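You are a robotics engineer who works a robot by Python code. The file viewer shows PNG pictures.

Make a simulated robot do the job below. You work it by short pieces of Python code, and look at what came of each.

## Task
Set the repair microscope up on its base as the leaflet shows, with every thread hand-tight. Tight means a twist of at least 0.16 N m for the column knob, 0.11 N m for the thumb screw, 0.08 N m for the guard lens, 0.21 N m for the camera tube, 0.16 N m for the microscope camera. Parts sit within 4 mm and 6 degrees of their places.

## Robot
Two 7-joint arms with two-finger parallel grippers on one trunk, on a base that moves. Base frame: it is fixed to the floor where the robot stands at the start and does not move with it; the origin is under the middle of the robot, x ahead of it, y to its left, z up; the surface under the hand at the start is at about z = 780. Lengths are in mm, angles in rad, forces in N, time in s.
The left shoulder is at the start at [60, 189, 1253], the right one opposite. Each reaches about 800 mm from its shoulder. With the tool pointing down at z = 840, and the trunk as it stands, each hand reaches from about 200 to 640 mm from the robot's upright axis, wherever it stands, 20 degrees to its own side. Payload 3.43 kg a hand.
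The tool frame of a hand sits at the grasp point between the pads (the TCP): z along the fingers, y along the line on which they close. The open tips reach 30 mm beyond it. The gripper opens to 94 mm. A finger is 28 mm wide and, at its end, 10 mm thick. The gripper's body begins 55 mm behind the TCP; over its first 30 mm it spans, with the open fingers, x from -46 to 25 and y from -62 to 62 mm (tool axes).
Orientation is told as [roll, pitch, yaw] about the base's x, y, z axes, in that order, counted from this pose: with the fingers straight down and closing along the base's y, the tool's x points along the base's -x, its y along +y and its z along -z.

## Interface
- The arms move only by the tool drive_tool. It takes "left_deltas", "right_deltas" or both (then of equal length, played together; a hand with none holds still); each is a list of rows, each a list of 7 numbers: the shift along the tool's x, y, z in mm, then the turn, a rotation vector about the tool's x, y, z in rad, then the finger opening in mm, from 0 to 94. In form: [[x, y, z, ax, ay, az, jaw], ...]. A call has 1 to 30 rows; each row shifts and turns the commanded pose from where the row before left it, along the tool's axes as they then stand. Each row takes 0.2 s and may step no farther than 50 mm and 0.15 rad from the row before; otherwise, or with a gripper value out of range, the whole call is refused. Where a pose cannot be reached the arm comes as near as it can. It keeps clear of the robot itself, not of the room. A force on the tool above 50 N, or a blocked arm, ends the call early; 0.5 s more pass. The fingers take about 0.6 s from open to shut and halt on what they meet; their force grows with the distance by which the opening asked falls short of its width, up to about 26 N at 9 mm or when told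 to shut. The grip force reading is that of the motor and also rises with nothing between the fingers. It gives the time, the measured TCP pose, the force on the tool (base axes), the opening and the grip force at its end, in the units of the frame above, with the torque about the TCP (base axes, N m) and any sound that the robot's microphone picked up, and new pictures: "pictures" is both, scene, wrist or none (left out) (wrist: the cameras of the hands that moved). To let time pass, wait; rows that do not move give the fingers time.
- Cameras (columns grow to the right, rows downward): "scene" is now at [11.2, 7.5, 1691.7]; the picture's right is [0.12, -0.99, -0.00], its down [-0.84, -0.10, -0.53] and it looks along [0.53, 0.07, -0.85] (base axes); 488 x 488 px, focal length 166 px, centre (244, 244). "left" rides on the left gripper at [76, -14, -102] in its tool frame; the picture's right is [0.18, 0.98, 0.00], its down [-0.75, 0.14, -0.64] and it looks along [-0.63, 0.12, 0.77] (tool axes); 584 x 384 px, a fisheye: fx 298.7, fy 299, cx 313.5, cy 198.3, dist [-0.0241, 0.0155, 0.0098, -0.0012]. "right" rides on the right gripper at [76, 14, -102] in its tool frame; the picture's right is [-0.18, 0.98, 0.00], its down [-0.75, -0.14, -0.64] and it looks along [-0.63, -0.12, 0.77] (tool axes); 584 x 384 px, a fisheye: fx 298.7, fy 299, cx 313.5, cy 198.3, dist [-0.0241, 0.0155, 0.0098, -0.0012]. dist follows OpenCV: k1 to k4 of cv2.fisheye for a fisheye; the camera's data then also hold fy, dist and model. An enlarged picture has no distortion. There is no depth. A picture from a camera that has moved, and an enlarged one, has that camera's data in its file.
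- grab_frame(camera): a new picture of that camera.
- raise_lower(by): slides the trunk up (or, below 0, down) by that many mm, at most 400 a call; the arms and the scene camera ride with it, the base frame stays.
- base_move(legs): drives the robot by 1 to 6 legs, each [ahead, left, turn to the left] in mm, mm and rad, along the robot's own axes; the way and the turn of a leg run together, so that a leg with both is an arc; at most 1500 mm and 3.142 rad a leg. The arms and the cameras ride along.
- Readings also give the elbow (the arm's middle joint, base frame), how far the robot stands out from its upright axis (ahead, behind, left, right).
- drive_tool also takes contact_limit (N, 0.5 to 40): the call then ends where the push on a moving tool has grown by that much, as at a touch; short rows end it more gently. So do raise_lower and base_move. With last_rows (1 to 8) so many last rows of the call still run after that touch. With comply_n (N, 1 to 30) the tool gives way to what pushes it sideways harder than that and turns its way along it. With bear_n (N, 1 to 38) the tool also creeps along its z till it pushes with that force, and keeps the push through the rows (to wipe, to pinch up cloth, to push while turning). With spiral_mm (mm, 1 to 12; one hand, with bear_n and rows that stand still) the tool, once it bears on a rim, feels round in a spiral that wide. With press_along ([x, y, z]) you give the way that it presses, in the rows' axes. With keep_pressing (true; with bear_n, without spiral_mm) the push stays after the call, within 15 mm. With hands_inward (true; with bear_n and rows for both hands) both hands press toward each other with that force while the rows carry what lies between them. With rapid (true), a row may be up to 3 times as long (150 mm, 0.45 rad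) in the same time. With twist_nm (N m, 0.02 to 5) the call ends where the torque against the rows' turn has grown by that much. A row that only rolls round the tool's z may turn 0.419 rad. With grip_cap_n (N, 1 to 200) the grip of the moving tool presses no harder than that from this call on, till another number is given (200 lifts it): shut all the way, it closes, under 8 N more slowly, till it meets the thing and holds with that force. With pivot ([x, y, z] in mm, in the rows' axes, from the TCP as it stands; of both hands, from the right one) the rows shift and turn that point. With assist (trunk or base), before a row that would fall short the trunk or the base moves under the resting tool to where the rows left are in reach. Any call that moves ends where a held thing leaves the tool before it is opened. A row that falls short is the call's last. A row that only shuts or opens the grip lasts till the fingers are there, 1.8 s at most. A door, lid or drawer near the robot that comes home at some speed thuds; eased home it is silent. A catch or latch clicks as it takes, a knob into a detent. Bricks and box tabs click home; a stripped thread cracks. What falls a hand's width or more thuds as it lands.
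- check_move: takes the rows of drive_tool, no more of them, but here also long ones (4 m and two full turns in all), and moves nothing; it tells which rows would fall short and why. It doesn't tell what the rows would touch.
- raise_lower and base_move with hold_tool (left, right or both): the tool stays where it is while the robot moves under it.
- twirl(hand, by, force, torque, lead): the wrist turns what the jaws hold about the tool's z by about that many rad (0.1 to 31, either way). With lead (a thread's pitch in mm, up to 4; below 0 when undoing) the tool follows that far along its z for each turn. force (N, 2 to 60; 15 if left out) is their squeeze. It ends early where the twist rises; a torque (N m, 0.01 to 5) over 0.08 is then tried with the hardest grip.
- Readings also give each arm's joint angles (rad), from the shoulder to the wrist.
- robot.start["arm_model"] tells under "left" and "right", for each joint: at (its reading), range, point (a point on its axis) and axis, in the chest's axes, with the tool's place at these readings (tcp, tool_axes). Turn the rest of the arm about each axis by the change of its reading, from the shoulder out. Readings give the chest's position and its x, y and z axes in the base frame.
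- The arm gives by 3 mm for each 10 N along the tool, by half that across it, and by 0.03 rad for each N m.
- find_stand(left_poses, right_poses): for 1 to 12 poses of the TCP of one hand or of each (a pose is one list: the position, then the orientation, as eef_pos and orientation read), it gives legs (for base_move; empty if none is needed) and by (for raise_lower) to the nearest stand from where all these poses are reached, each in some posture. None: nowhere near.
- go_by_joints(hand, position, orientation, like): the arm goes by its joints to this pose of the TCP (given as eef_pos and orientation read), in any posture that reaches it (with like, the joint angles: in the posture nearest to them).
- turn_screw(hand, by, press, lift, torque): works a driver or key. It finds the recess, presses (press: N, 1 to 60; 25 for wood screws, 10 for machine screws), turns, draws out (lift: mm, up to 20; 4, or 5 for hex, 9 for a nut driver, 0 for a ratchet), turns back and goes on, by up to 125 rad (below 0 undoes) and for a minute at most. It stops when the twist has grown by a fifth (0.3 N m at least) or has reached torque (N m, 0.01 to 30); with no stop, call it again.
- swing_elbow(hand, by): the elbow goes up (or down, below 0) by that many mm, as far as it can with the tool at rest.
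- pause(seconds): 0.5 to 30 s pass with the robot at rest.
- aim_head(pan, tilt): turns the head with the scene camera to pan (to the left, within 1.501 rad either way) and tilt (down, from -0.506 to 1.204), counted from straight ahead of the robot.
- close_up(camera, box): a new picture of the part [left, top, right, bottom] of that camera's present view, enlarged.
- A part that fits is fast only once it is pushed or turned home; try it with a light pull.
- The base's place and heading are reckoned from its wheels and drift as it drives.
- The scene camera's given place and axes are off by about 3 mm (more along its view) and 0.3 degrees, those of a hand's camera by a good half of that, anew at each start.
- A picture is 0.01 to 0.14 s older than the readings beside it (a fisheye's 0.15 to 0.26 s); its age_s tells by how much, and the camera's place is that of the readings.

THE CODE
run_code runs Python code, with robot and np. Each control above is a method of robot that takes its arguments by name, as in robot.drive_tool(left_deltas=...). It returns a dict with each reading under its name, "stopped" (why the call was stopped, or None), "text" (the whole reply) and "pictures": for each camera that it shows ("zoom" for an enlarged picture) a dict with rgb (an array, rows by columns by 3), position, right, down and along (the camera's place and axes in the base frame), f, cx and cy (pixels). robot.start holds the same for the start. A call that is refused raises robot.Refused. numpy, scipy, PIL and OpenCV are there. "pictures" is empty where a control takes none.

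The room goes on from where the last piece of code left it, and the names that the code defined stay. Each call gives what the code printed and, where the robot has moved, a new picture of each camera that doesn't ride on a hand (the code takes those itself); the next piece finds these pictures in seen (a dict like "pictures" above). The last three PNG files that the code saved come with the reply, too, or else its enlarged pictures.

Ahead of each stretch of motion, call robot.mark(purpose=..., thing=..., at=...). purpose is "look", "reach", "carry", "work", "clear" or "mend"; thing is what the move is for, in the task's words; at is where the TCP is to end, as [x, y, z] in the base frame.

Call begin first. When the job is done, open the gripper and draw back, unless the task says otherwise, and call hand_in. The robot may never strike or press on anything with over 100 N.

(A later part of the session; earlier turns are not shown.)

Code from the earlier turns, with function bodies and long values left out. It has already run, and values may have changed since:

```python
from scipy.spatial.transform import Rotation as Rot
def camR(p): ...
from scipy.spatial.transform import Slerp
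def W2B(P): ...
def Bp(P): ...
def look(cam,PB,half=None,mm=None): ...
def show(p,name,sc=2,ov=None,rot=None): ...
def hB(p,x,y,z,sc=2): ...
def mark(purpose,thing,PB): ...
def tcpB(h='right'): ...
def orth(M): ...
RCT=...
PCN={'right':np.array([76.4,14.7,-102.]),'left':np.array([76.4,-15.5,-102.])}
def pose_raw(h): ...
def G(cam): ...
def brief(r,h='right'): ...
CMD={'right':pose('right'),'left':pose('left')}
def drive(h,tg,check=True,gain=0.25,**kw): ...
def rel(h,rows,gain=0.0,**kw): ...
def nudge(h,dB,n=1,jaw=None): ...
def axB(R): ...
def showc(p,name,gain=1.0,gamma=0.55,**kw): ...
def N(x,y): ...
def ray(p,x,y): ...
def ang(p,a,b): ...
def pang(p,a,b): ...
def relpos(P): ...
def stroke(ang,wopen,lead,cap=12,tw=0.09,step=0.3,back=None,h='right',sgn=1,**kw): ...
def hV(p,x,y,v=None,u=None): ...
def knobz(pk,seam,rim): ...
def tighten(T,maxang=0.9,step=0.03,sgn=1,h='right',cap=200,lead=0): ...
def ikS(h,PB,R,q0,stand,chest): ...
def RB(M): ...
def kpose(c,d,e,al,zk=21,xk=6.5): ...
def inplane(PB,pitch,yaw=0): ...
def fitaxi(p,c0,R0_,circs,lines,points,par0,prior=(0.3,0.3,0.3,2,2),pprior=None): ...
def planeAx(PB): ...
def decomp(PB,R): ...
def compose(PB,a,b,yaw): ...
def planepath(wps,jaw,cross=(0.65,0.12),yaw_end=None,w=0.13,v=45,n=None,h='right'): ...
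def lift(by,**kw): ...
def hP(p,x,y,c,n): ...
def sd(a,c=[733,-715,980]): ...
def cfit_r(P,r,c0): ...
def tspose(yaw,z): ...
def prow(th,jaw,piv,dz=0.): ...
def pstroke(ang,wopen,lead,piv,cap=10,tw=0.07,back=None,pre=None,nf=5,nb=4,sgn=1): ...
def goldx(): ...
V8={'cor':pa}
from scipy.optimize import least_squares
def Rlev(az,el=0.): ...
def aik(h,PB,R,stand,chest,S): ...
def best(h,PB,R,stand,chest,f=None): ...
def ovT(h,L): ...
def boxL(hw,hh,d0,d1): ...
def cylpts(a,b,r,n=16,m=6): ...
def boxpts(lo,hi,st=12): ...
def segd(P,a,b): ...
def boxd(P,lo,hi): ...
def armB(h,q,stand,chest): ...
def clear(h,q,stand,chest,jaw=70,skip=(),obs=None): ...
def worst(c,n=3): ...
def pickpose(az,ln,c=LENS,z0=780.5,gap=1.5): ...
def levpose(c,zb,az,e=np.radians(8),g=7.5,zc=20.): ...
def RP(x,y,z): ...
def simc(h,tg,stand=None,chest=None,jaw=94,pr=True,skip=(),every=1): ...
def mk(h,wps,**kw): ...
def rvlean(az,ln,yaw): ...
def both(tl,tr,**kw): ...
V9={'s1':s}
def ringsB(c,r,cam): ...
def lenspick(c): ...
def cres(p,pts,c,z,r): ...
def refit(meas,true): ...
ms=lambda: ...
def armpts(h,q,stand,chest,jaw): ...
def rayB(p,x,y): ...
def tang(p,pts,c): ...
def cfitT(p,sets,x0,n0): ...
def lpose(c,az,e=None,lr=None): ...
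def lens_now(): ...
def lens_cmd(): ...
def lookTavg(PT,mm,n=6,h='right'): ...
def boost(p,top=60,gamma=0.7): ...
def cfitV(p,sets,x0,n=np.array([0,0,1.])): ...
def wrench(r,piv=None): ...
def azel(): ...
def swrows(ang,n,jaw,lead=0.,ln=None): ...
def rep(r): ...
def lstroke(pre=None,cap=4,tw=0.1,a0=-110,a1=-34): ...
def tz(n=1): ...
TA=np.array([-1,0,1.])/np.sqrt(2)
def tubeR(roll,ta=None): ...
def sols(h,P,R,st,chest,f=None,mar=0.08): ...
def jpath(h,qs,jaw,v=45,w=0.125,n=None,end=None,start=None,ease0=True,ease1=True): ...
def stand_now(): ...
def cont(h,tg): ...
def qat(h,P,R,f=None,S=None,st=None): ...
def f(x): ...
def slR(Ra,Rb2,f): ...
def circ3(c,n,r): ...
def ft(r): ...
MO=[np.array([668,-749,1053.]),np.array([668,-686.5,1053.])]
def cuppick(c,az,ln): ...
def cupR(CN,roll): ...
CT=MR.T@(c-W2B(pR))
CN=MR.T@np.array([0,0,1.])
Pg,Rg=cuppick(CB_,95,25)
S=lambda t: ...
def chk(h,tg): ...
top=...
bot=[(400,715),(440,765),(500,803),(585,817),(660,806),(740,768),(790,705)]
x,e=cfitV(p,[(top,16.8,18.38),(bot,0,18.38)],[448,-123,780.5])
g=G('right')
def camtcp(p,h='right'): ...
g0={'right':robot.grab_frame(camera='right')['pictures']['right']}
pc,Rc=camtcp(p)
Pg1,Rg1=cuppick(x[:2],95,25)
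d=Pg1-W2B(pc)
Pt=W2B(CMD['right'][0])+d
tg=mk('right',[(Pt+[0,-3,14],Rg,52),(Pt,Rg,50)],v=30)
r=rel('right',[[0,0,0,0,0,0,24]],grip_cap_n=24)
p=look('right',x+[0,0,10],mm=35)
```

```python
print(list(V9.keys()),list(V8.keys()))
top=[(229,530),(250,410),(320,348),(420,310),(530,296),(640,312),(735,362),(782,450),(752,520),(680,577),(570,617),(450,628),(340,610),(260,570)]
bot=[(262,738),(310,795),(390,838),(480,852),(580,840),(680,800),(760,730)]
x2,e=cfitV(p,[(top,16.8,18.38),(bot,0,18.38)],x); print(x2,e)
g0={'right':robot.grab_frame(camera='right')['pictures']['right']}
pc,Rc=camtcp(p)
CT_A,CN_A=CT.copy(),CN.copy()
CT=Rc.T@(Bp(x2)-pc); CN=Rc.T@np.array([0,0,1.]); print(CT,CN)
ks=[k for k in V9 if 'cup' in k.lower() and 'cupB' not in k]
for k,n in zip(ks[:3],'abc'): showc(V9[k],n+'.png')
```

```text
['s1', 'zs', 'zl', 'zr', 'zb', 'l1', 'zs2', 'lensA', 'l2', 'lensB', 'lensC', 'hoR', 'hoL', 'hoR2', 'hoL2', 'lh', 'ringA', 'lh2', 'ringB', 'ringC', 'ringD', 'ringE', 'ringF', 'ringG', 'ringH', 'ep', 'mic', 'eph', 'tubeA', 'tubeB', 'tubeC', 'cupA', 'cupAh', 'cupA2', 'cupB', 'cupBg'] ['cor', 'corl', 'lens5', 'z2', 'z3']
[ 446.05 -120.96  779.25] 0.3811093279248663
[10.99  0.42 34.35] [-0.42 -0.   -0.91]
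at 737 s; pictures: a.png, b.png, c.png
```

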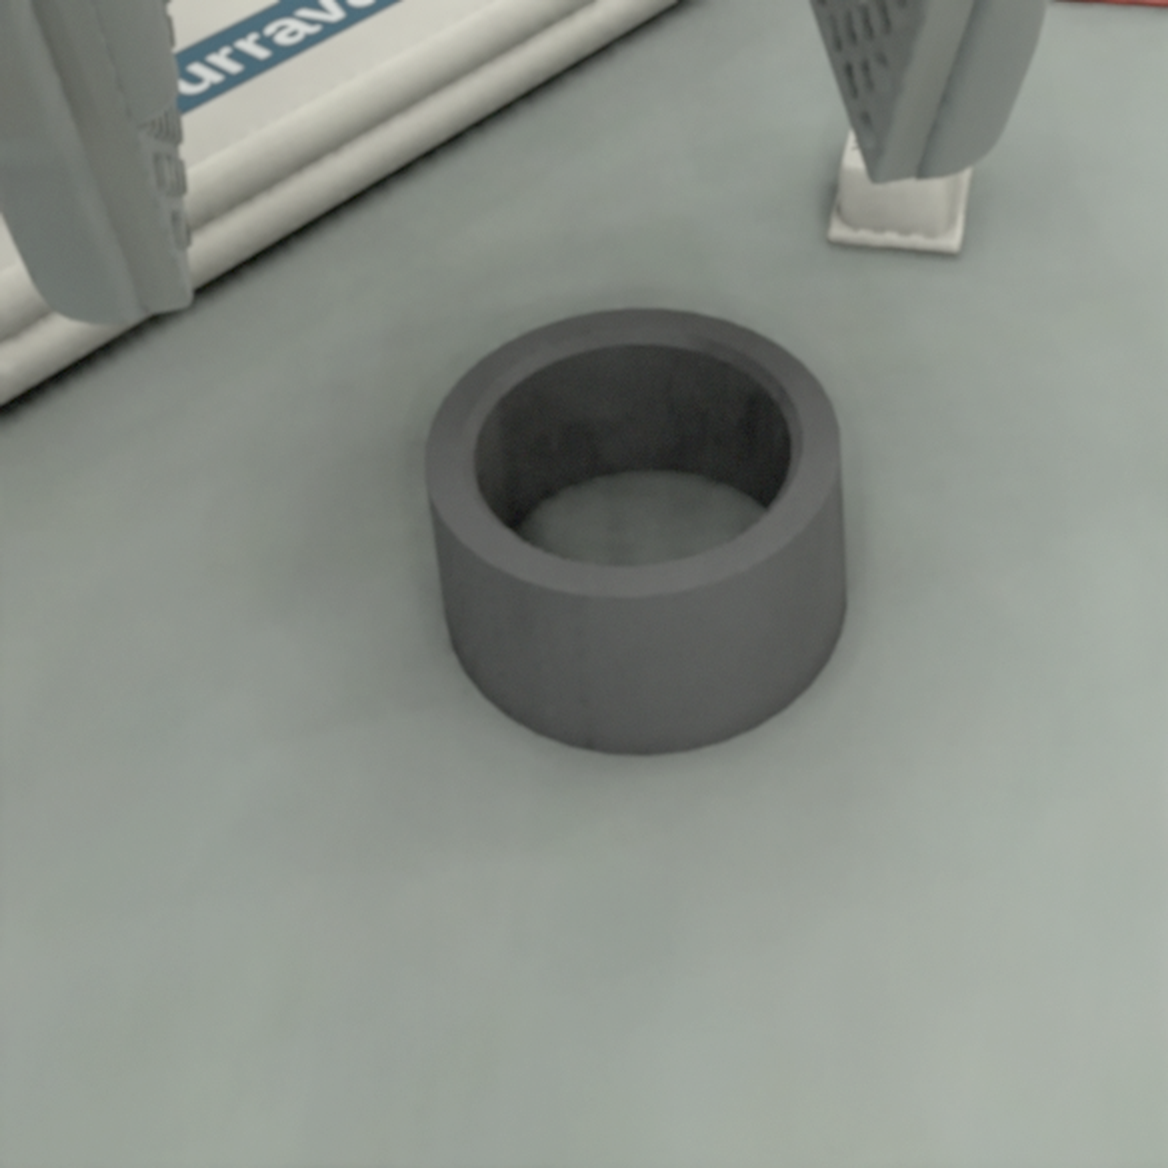

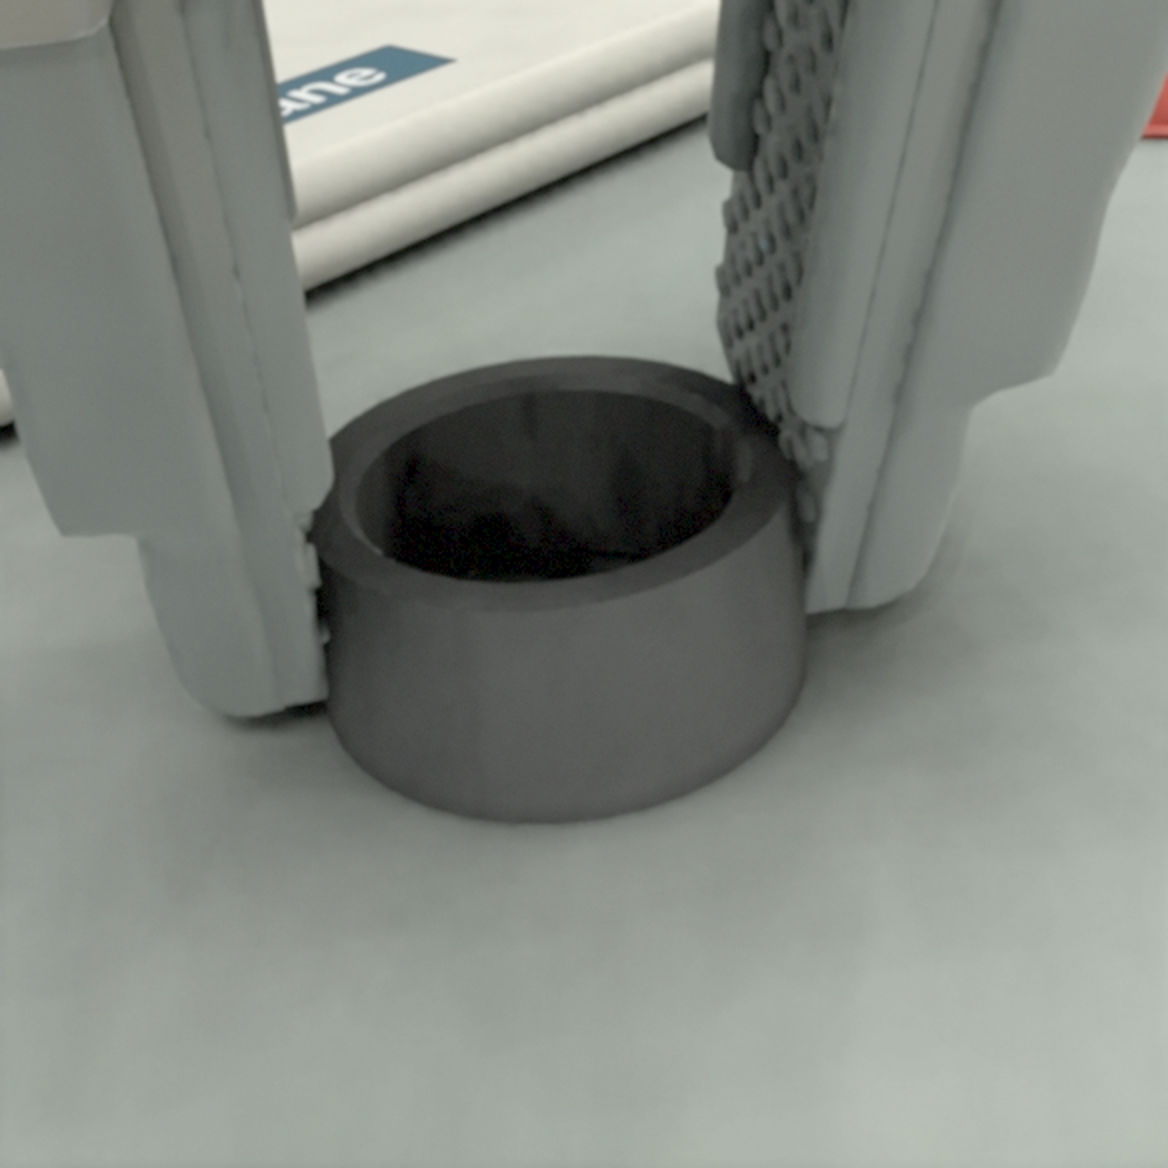

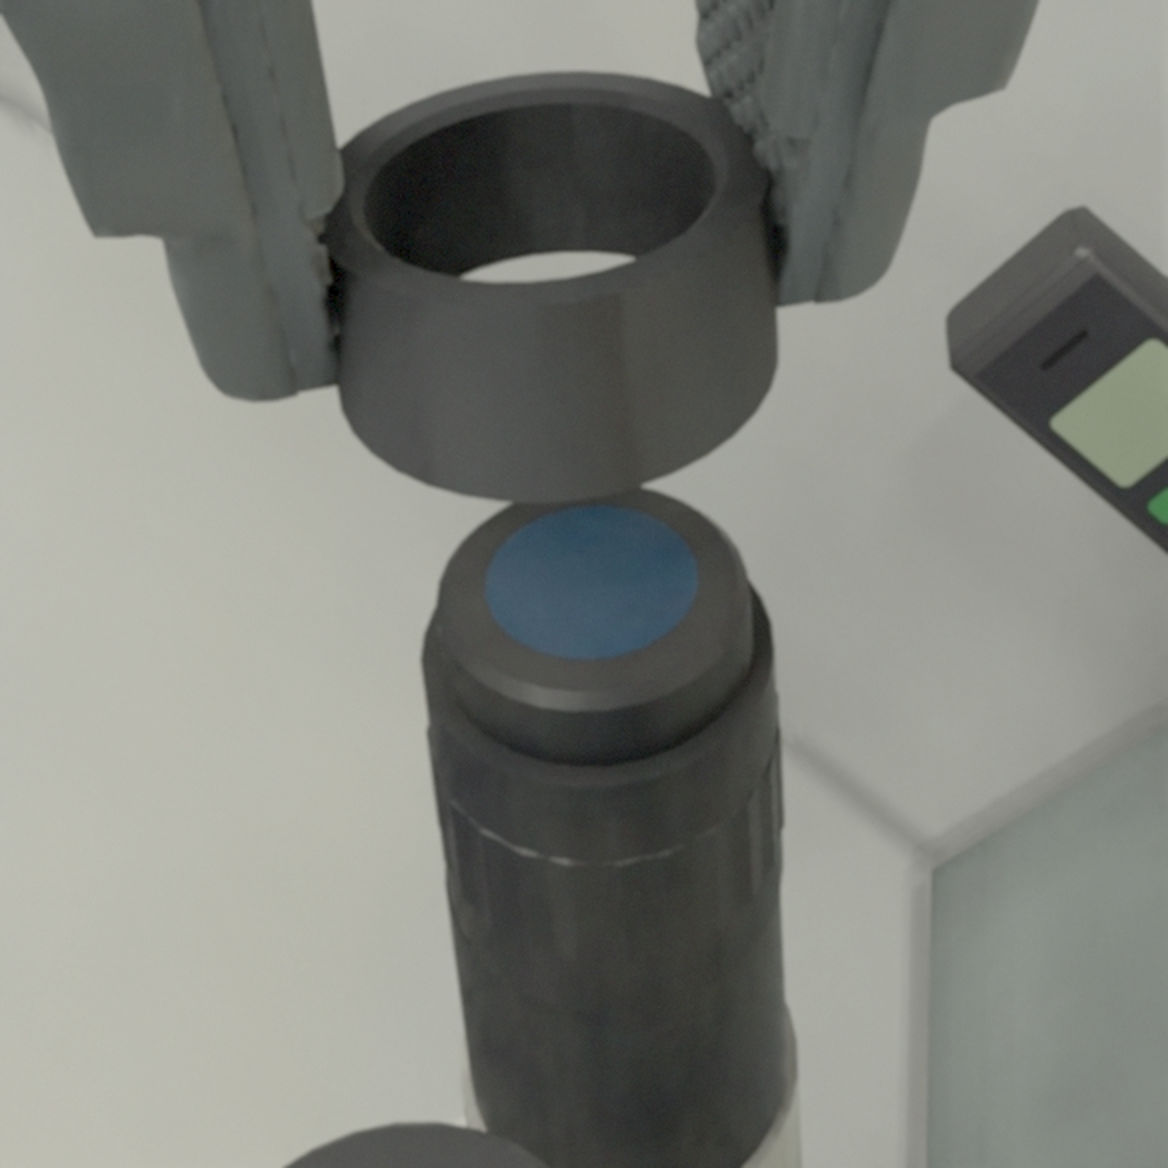

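```python
R1=cupR(CN,80); P1=MO[1]+(32+25)*TA-axB(R1)@CT
print(P1,axB(R1).round(2))
P0,Rc0=W2B(CMD['right'][0]),CMD['right'][1]
sl=Slerp([0,1],Rot.from_matrix([Rc0,R1])); S=lambda t: sl([t]).as_matrix()[0]
wps=[(P0+[3,-10,35],Rc0,24),(np.array([490,-205,890.]),Rc0,24),(np.array([530,-420,965.]),S(0.32),24),(np.array([555,-620,1115.]),S(0.85),24),(P1+25*TA,R1,24),(P1,R1,24)]
tg=mk('right',wps); print(len(tg),chk('right',tg))
tgs=[(a,b,36) for a,b,c in tg]
Q=simc('right',tgs+[(Bp(P1-32*TA),R1,36)],skip=('eyep',),every=2)
```

```text
[ 602.94 -690.79 1119.18] [[ 0.37 -0.7   0.61]
 [-0.9  -0.11  0.42]
 [-0.22 -0.71 -0.67]]
18 every row is in reach
0 [ 448. -133.  837.] [-0.65  0.96  1.19  1.3  -0.64 -0.64 -0.42] [0.] [('table', 23, 't2'), ('leaf', 34, 't1')]
2 [ 482. -192.  882.] [-0.31  0.77  1.18  1.48 -0.87 -0.57 -0.54] [0.] [('table', 69, 't2'), ('leaf', 93, 't1')]
4 [ 502. -269.  912.] [ 0.07  0.64  1.2   1.58 -1.04 -0.51 -0.77] [0.1] [('table', 97, 't1'), ('tray', 168, 'cam')]
6 [ 517. -348.  940.] [ 0.45  0.57  1.11  1.67 -1.31 -0.46 -0.88] [0.1] [('table', 122, 't1'), ('tray', 135, 't1')]
8 [ 531. -426.  971.] [ 0.73  0.6   0.88  1.76 -1.66 -0.46 -0.82] [0.1] [('tray', 135, 't1'), ('table', 152, 't1')]
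10 [ 539. -495. 1021.] [ 0.94  0.57  0.68  1.83 -1.94 -0.57 -0.75] [0.] [('ep2', 113, 'cam'), ('tubes', 137, 'cam')]
12 [ 548. -564. 1073.] [ 1.09  0.58  0.53  1.78 -2.13 -0.76 -0.67] [0.] [('ep2', 109, 'hous2'), ('ep1', 115, 'cam')]
14 [ 561. -633. 1118.] [ 1.19  0.65  0.4   1.61 -2.22 -0.98 -0.61] [0.] [('ep2', 63, 't2'), ('tubes', 90, 't2')]
16 [ 592. -691. 1130.] [ 1.2   0.83  0.29  1.36 -2.22 -1.12 -0.54] [0.] [('ep2', 40, 't1'), ('ep1', 47, 't1')]
18 [ 626. -691. 1097.] [ 1.14  0.94  0.28  1.27 -2.17 -1.09 -0.52] [0.] [('ep2', 0, 't1'), ('tubes', 25, 't1')]
at 737 s; pictures: scene
```

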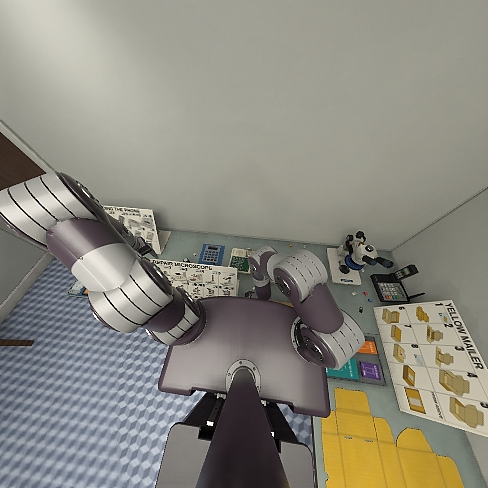

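```python
mark('carry','near eyecup',P1-32*TA)
r=drive('right',tg); brief(r)
p=look('right',MO[1]+44*TA,mm=45); V9['cupB2']=p
showc(p,'a.png',ov=[circ3(MO[1]+32.1*TA,TA,9.58),circ3(MO[1]+30.8*TA,TA,14.12)])
```

```text
t=741.7 right B=[ 603.3  -691.65 1118.5 ] eul=[-46.35 -12.89 112.08] F=[ 0.08 -0.89 -0.6 ] T=[0.01 0.04 0.02] w=34.9 g=25.7 q=[ 1.18  0.85  0.3   1.35 -2.2  -1.11 -0.55] chest=1314.4 stopped=None
    stops so far : 1
at 742 s; pictures: scene, a.png
```

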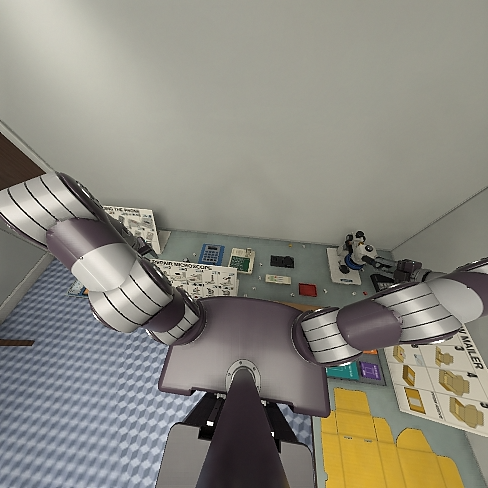

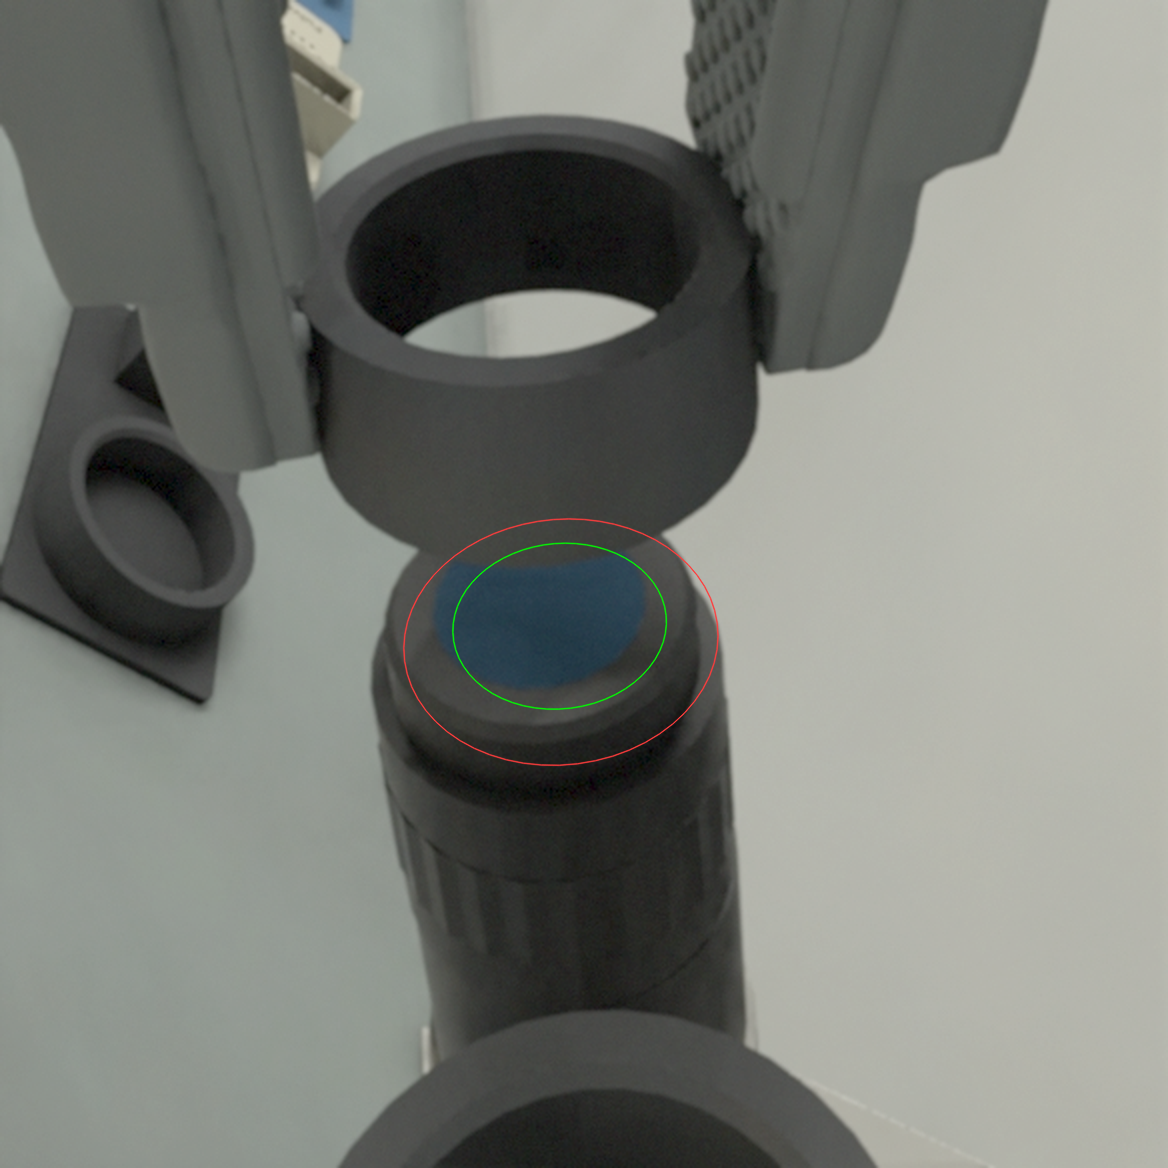

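```python
glass=[(447,570),(433,612),(450,657),(490,682),(535,689),(590,676),(632,642),(646,598),(632,560)]
rim=[(415,553),(392,592),(386,635),(692,585),(697,612),(675,548)]
sh=[(372,680),(378,645),(722,660),(714,615)]
me,e=cfitV(p,[(glass,32.1,9.58),(rim,30.8,14.12),(sh,24.6,15.9)],MO[1],TA); print(me,e)
top=[(303,303),(320,195),(380,150),(460,122),(550,114),(640,126),(700,152),(755,240),(725,300),(660,348),(580,378),(500,386),(420,378),(350,352)]
bot=[(325,470),(355,512),(415,548),(500,567),(590,561),(665,533),(725,485),(755,430)]
g0={'right':robot.grab_frame(camera='right')['pictures']['right']}
pc,Rc=camtcp(p); nB=axB(Rc)@CN
cb,e=cfitV(p,[(top,16.8,18.38),(bot,0,18.38)],W2B(pc+Rc@CT),nB); print(cb,e,W2B(pc+Rc@CT),nB)
print(cfitT(p,[(top,16.8,18.38),(bot,0,18.38)],cb,nB))
d=me+32*TA-cb; print('along',d@TA,'lat',d-(d@TA)*TA)
showc(p,'a.png',ov=[circ3(me+32.1*TA,TA,9.58),circ3(me+30.8*TA,TA,14.12),circ3(me+24.6*TA,TA,15.9),circ3(cb,nB,18.38),circ3(cb+16.8*nB,nB,18.38)])
```

```text
[ 665.22 -686.18 1053.57] 0.4343567220845762
[ 627.17 -686.9  1093.45] 0.27298791811406414 [ 626.51 -687.83 1093.16] [-0.71  0.    0.71]
(array([ 627.18, -686.81, 1093.39]), array([-0.71, -0.  ,  0.71]), array([], dtype=float64), np.float64(0.250352865908798))
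along -23.099506686635127 lat [-0.91  0.72 -0.91]
at 742 s; pictures: a.png
```

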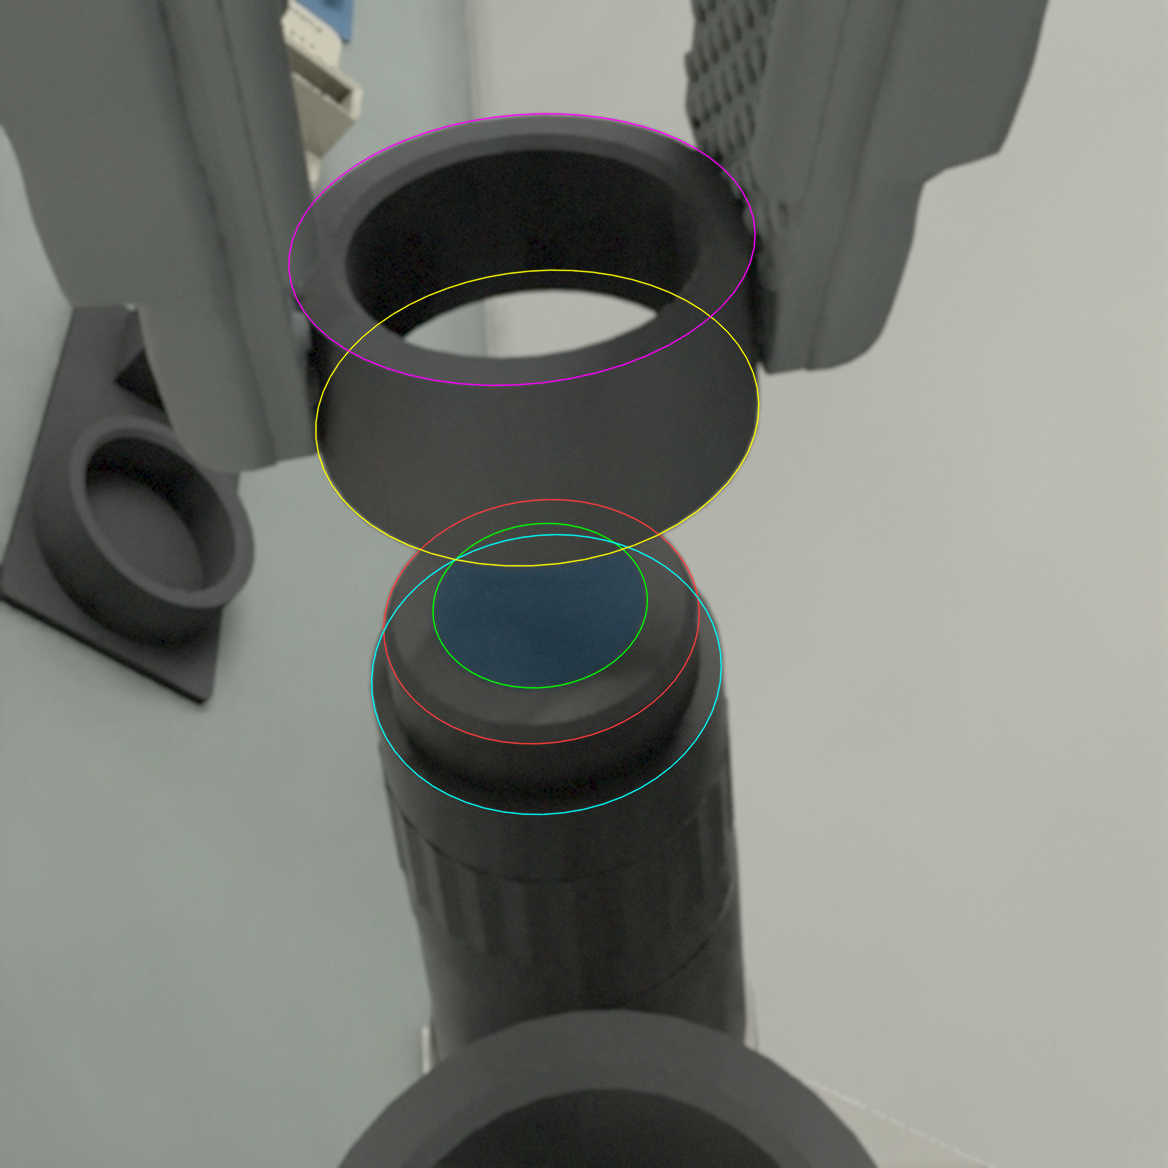

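```python
Pc=W2B(CMD['right'][0]); Rc1=CMD['right'][1]
Pn=Pc+np.array([-0.85,1.0,-0.85])-20*TA
tg=mk('right',[(Pn,Rc1,24)],v=8)
r=drive('right',tg); brief(r)
mark('work','near eyecup',Pn-11*TA)
r=rel('right',nudge('right',-1.3*12*TA,12),comply_n=1.5,contact_limit=11)
print((tcpB()-Pn)@TA)
p=look('right',me+30*TA,mm=45); showc(p,'a.png')
```

```text
t=742.9 right B=[ 615.82 -689.53 1104.  ] eul=[-46.35 -12.89 112.08] F=[-0.98 -0.05 -0.6 ] T=[-0.01 -0.03  0.01] w=34.9 g=25.9 q=[ 1.16  0.9   0.3   1.32 -2.18 -1.09 -0.55] chest=1314.4 stopped=None
    stops so far : 1
t=745.1 right B=[ 618.01 -691.35 1100.8 ] eul=[-46.18 -12.83 112.02] F=[-2.81  0.77  2.8 ] T=[-0.    0.04  0.02] w=35.1 g=25.9 q=[ 1.15  0.91  0.3   1.3  -2.17 -1.09 -0.55] chest=1314.6 stopped=stopped in row 9 (right hand): the force on the tool changed by as much as was asked; the commanded pose now lies on the row's line, as far along as the tool got
    stops so far : 1
-3.1338948467866676
at 745 s; pictures: scene, a.png
```

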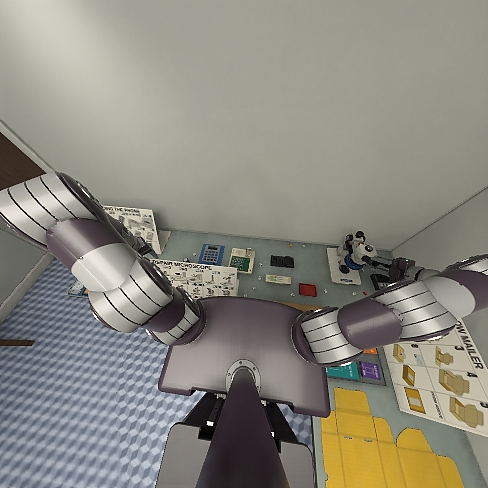

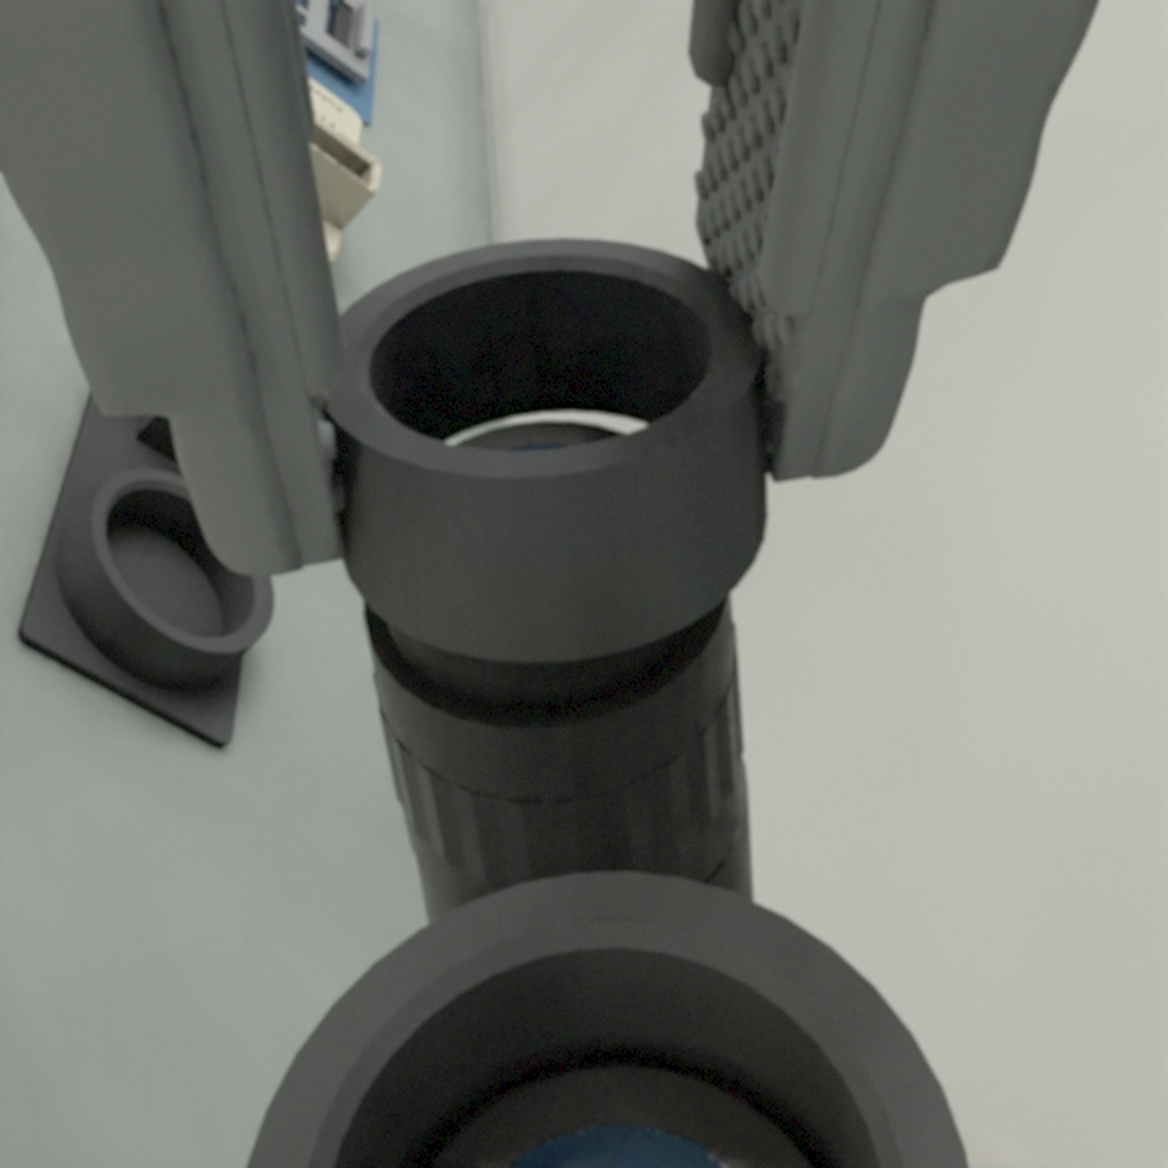

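```python
pa=p
p=look('right',me+32*TA,mm=26); showc(p,'a.png',gamma=0.45); V9['cupB3']=p
ps=look('scene',me+32*TA,mm=45); showc(ps,'b.png')
```

```text
at 745 s; pictures: a.png, b.png
```

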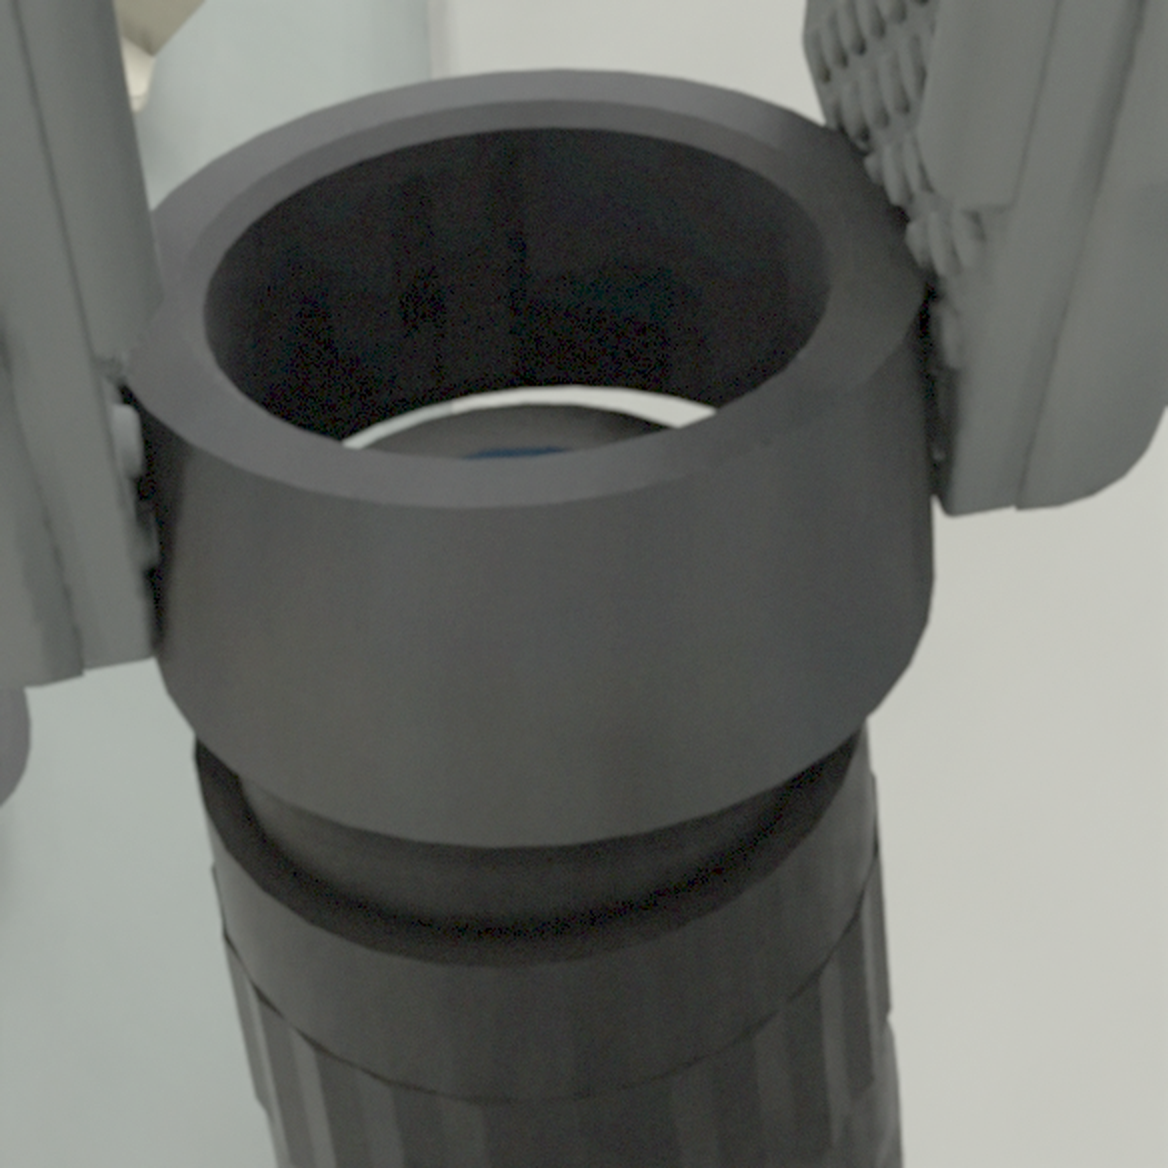

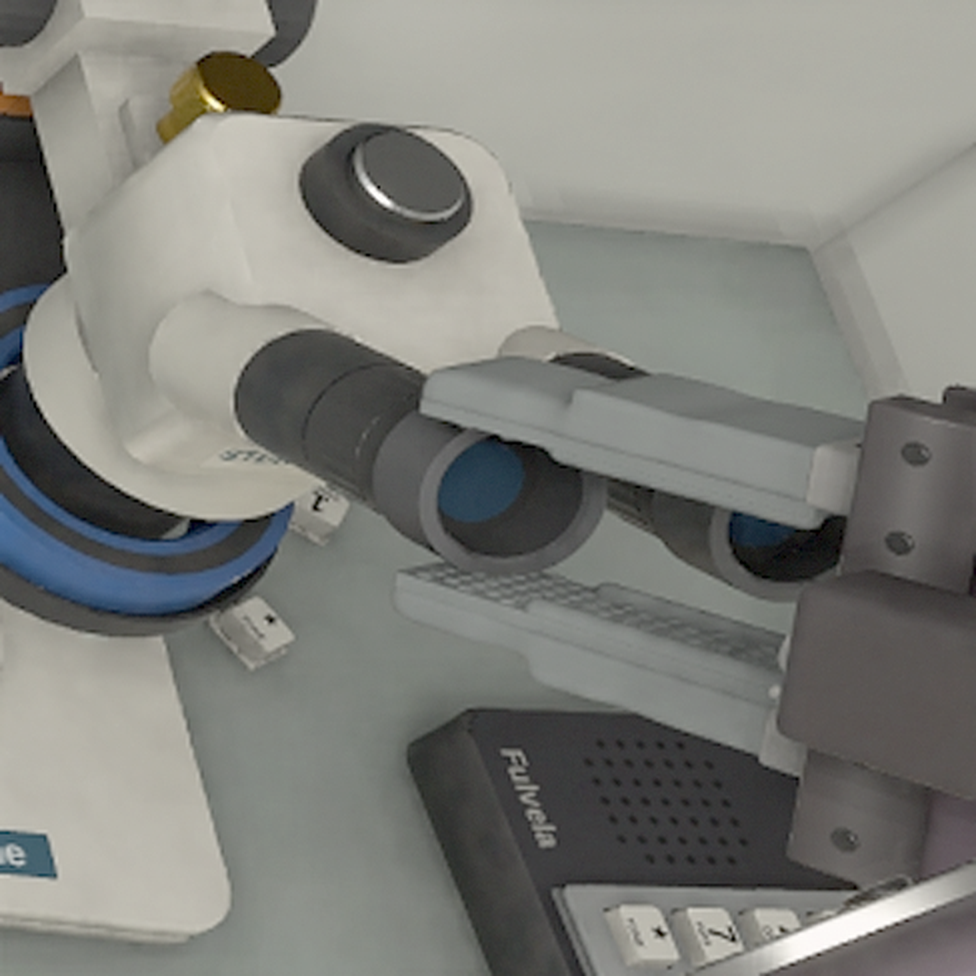

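```python
top=[(127,383),(152,210),(220,157),(330,108),(450,78),(560,68),(690,82),(790,112),(926,290),(880,365),(780,438),(660,485),(550,505),(460,508),(340,497),(240,472),(170,435)]
bot=[(166,692),(200,738),(260,790),(360,830),(490,848),(620,838),(750,798),(860,725),(908,665),(932,590)]
def cfit5(p,sets,x0,n0):
    o_=W2B(p['position']); Ds=[[rayB(p,x,y)[1] for x,y in pts] for pts,_,_ in sets]
    n0=np.array(n0,float); e1=np.cross(n0,[0,1,0.]); e1/=np.linalg.norm(e1); e2=np.cross(n0,e1); t=np.linspace(0,2*np.pi,2880)
    def nn(x): n=n0+(x[3]-1)*e1+(x[4]-1)*e2; return n/np.linalg.norm(n)
    def f(x):
        n=nn(x); e=np.cross(n,[0,1,0.]); e/=np.linalg.norm(e); U=np.outer(np.cos(t),e)+np.outer(np.sin(t),np.cross(n,e)); res=[]
        for D,(pts,h,r) in zip(Ds,sets):
            C=x[:3]+h*n+r*U-o_
            for d in D:
                i=np.linalg.norm(np.cross(C,d),axis=1).argmin(); m=np.cross(d,C[(i+1)%2880]-C[i-1]); res.append(C[i]@m/np.linalg.norm(m))
        return np.array(res)
    s=least_squares(f,np.r_[x0,1,1.],diff_step=np.r_[1e-4,1e-4,1e-4,2e-3,2e-3],x_scale=[1,1,1,.03,.03]); return s.x[:3],nn(s.x),np.abs(s.fun).max()
cb,nb,e=cfit5(p,[(top,16.8,18.38),(bot,0,18.38)],me+32*TA,TA); print(cb,nb,e,np.degrees(np.arccos(nb@TA)))
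sh=[(195,760),(205,815),(250,880),(350,942),(500,968),(640,945),(760,885),(840,810),(866,745)]
tp=[(380,440),(440,416),(520,404),(600,409),(670,426)]
gl=[(470,456),(530,447),(570,450)]
me2,e=cfitV(p,[(sh,24.6,15.9),(gl,32.1,9.58)],me,TA); print(me2,e)
d=me2+32*TA-cb; print('along',d@TA,'lat',d-(d@TA)*TA)
showc(p,'a.png',gamma=0.45,ov=[circ3(me2+32.1*TA,TA,9.58),circ3(me2+30.8*TA,TA,14.12),circ3(me2+24.6*TA,TA,15.9),circ3(cb,nb,18.38),circ3(cb+16.8*nb,nb,18.38),circ3(cb,nb,14.04),circ3(me2+32.*TA,TA,12.8)])
```

```text
[ 642.17 -686.84 1075.59] [-0.7   0.06  0.71] 0.1263447853780602 3.372285366552395
[ 662.96 -689.1  1053.3 ] 0.17279537924261143
along 1.532581631030134 lat [-0.75 -2.26 -0.75]
at 745 s; pictures: a.png
```

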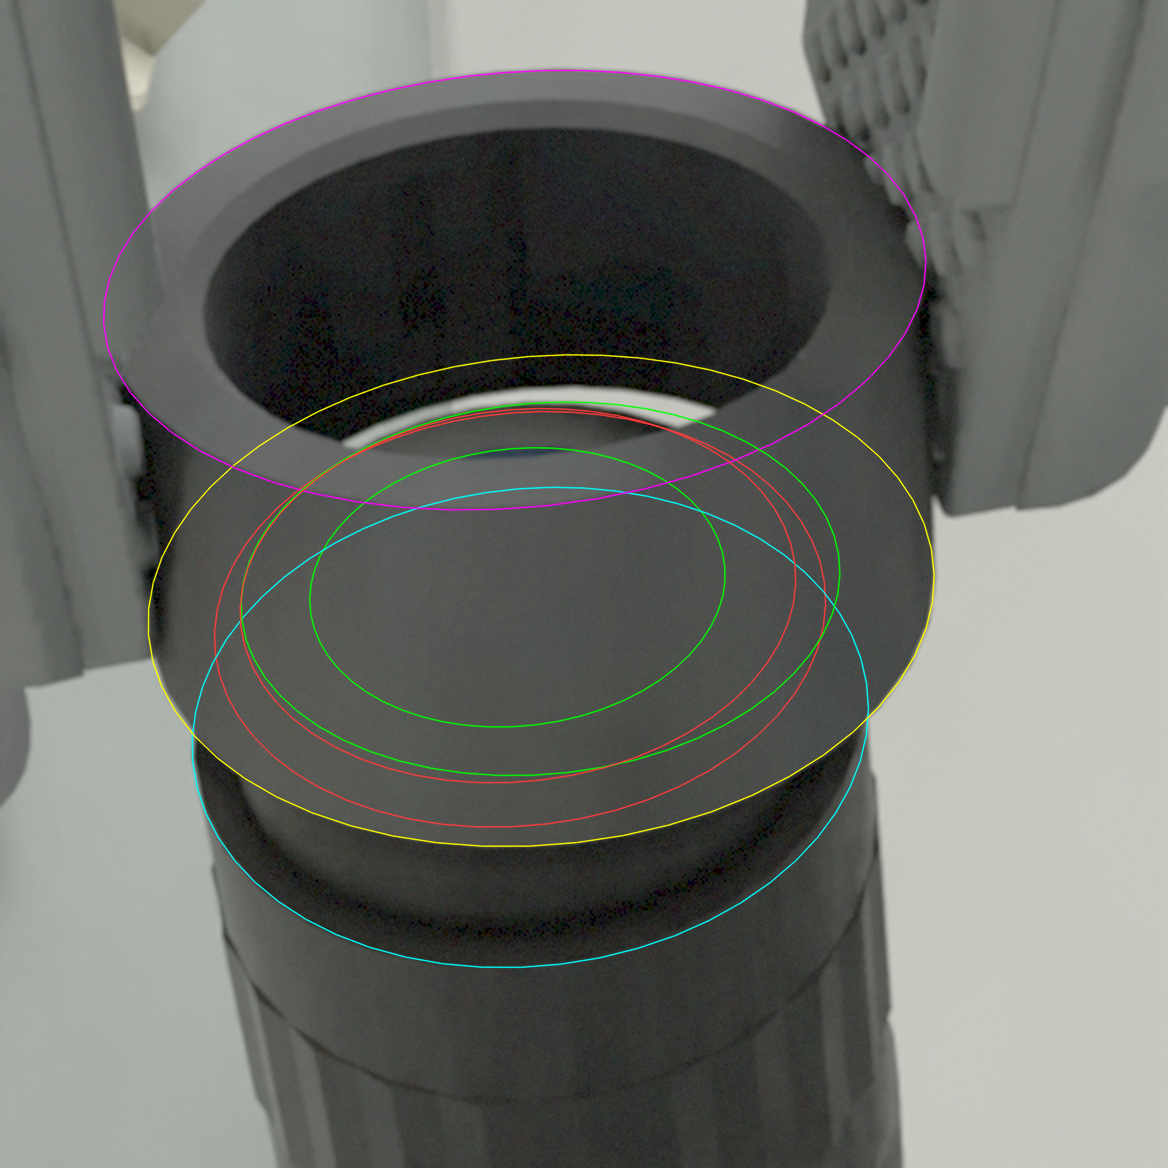

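```python
g0={'right':robot.grab_frame(camera='right')['pictures']['right']}
pc,Rc=camtcp(p); CT=Rc.T@(Bp(cb)-pc); CN=axB(Rc).T@nb; print(CT,CN)
Pc=W2B(CMD['right'][0]); Rc1=CMD['right'][1]
a=Rot.align_vectors([TA],[nb])[0].as_matrix(); Rn=RB(a@axB(Rc1))
cbc=Pc+axB(Rc1)@CT
Pn=cbc+np.array([-0.7,-1.7,-0.7])+2.8*TA-axB(Rn)@CT
mark('mend','near eyecup',Pn)
tg=[(Bp(Pc+2.2*TA),Rc1,24)]+mk('right',[(Pn,Rn,24)],n=2)[-1:]
r=drive('right',tg,gain=0); brief(r)
p=look('right',me+32*TA,mm=26); showc(p,'a.png',gamma=0.45); V9['cupB4']=p
```

```text
[11.94  0.77 34.05] [-0.47 -0.02 -0.88]
t=746.1 right B=[ 619.33 -694.86 1100.6 ] eul=[-47.38 -14.78 114.37] F=[-0.3  -1.06 -0.3 ] T=[ 0.03  0.03 -0.02] w=35.1 g=25.9 q=[ 1.16  0.96  0.27  1.24 -2.21 -1.16 -0.51] chest=1315.5 stopped=None
    stops so far : 1
at 746 s; pictures: scene, a.png
```

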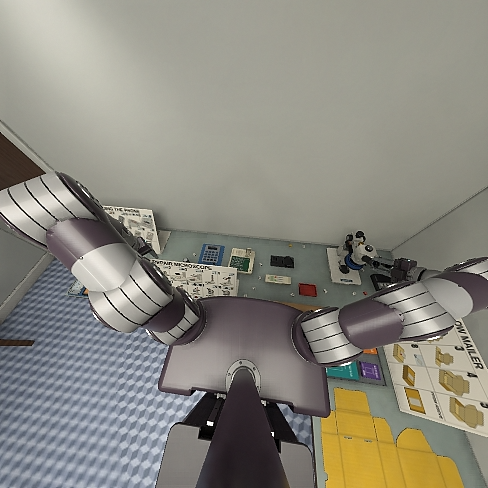

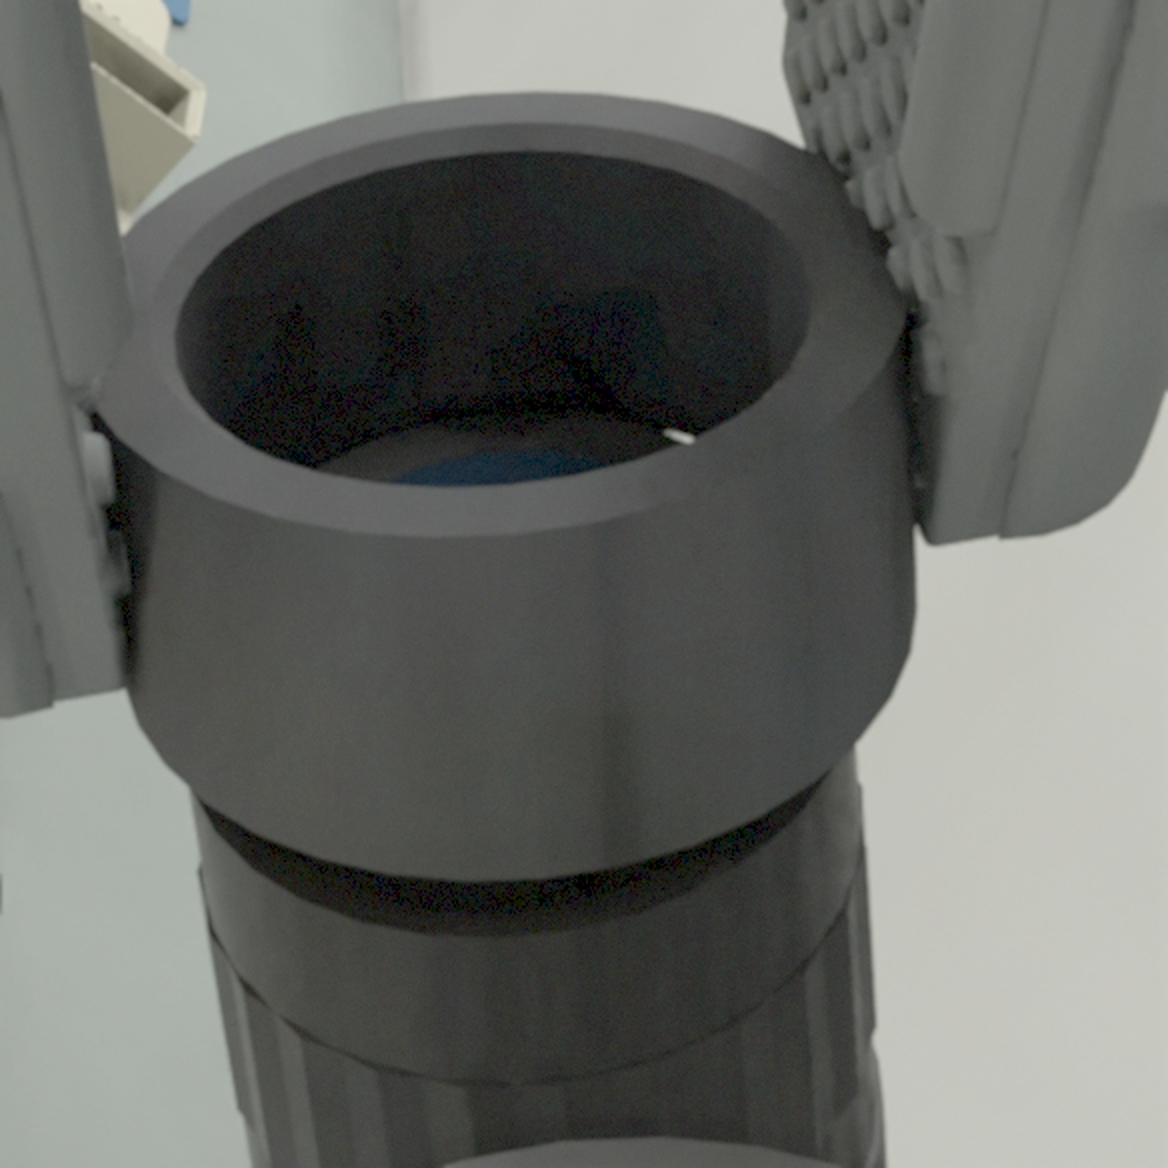

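```python
top=[(99,410),(124,236),(190,184),(300,134),(420,102),(540,92),(670,105),(770,136),(906,314),(858,392),(757,466),(636,513),(525,533),(435,536),(315,526),(212,499),(142,462)]
bot=[(138,725),(172,770),(232,822),(335,863),(465,882),(598,872),(728,832),(838,762),(888,697),(914,620)]
cb,nb,e=cfit5(p,[(top,16.8,18.38),(bot,0,18.38)],me+32*TA,TA); print(cb,nb,e,np.degrees(np.arccos(nb@TA)))
sh=[(215,828),(262,875),(350,917),(490,936),(640,913),(740,866),(810,805)]
gl=[(395,482),(460,458),(540,451),(600,463)]
rg=[(212,940),(262,1003),(370,1062),(510,1085),(650,1062),(790,985),(855,890)]
# second ring of the eyepiece, calibrated on the picture before
p3=V9['cupB3']; rg3=[(225,940),(275,1015),(370,1075),(500,1103),(650,1080),(790,1000),(868,885)]
best_=min(((np.abs(cres(p3,rg3,me2+h*TA,TA,r_)).max() if False else cfitV(p3,[(rg3,h,r_)],me2,TA)[0]-me2,h,r_) for h in [17] for r_ in [15.9]),key=lambda t:0); print(best_)
me3,e=cfitV(p,[(sh,24.6,15.9),(gl,32.1,9.58)],me,TA); print(me3,e)
d=me3+32*TA-cb; print('along',d@TA,'lat',d-(d@TA)*TA)
showc(p,'a.png',gamma=0.45,ov=[circ3(me3+32.1*TA,TA,9.58),circ3(me3+30.8*TA,TA,14.12),circ3(me3+24.6*TA,TA,15.9),circ3(cb,nb,18.38),circ3(cb+16.8*nb,nb,18.38)])
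```

```text
[ 641.21 -688.6  1075.98] [-0.71  0.01  0.71] 0.15688992598864268 0.38902159194126806
(array([ 0.02, -0.25, -0.08]), 17, 15.9)
[ 663.74 -685.76 1052.8 ] 0.12158735661693122
along -0.33063737477516003 lat [-0.33  2.85 -0.33]
at 746 s; pictures: a.png
```

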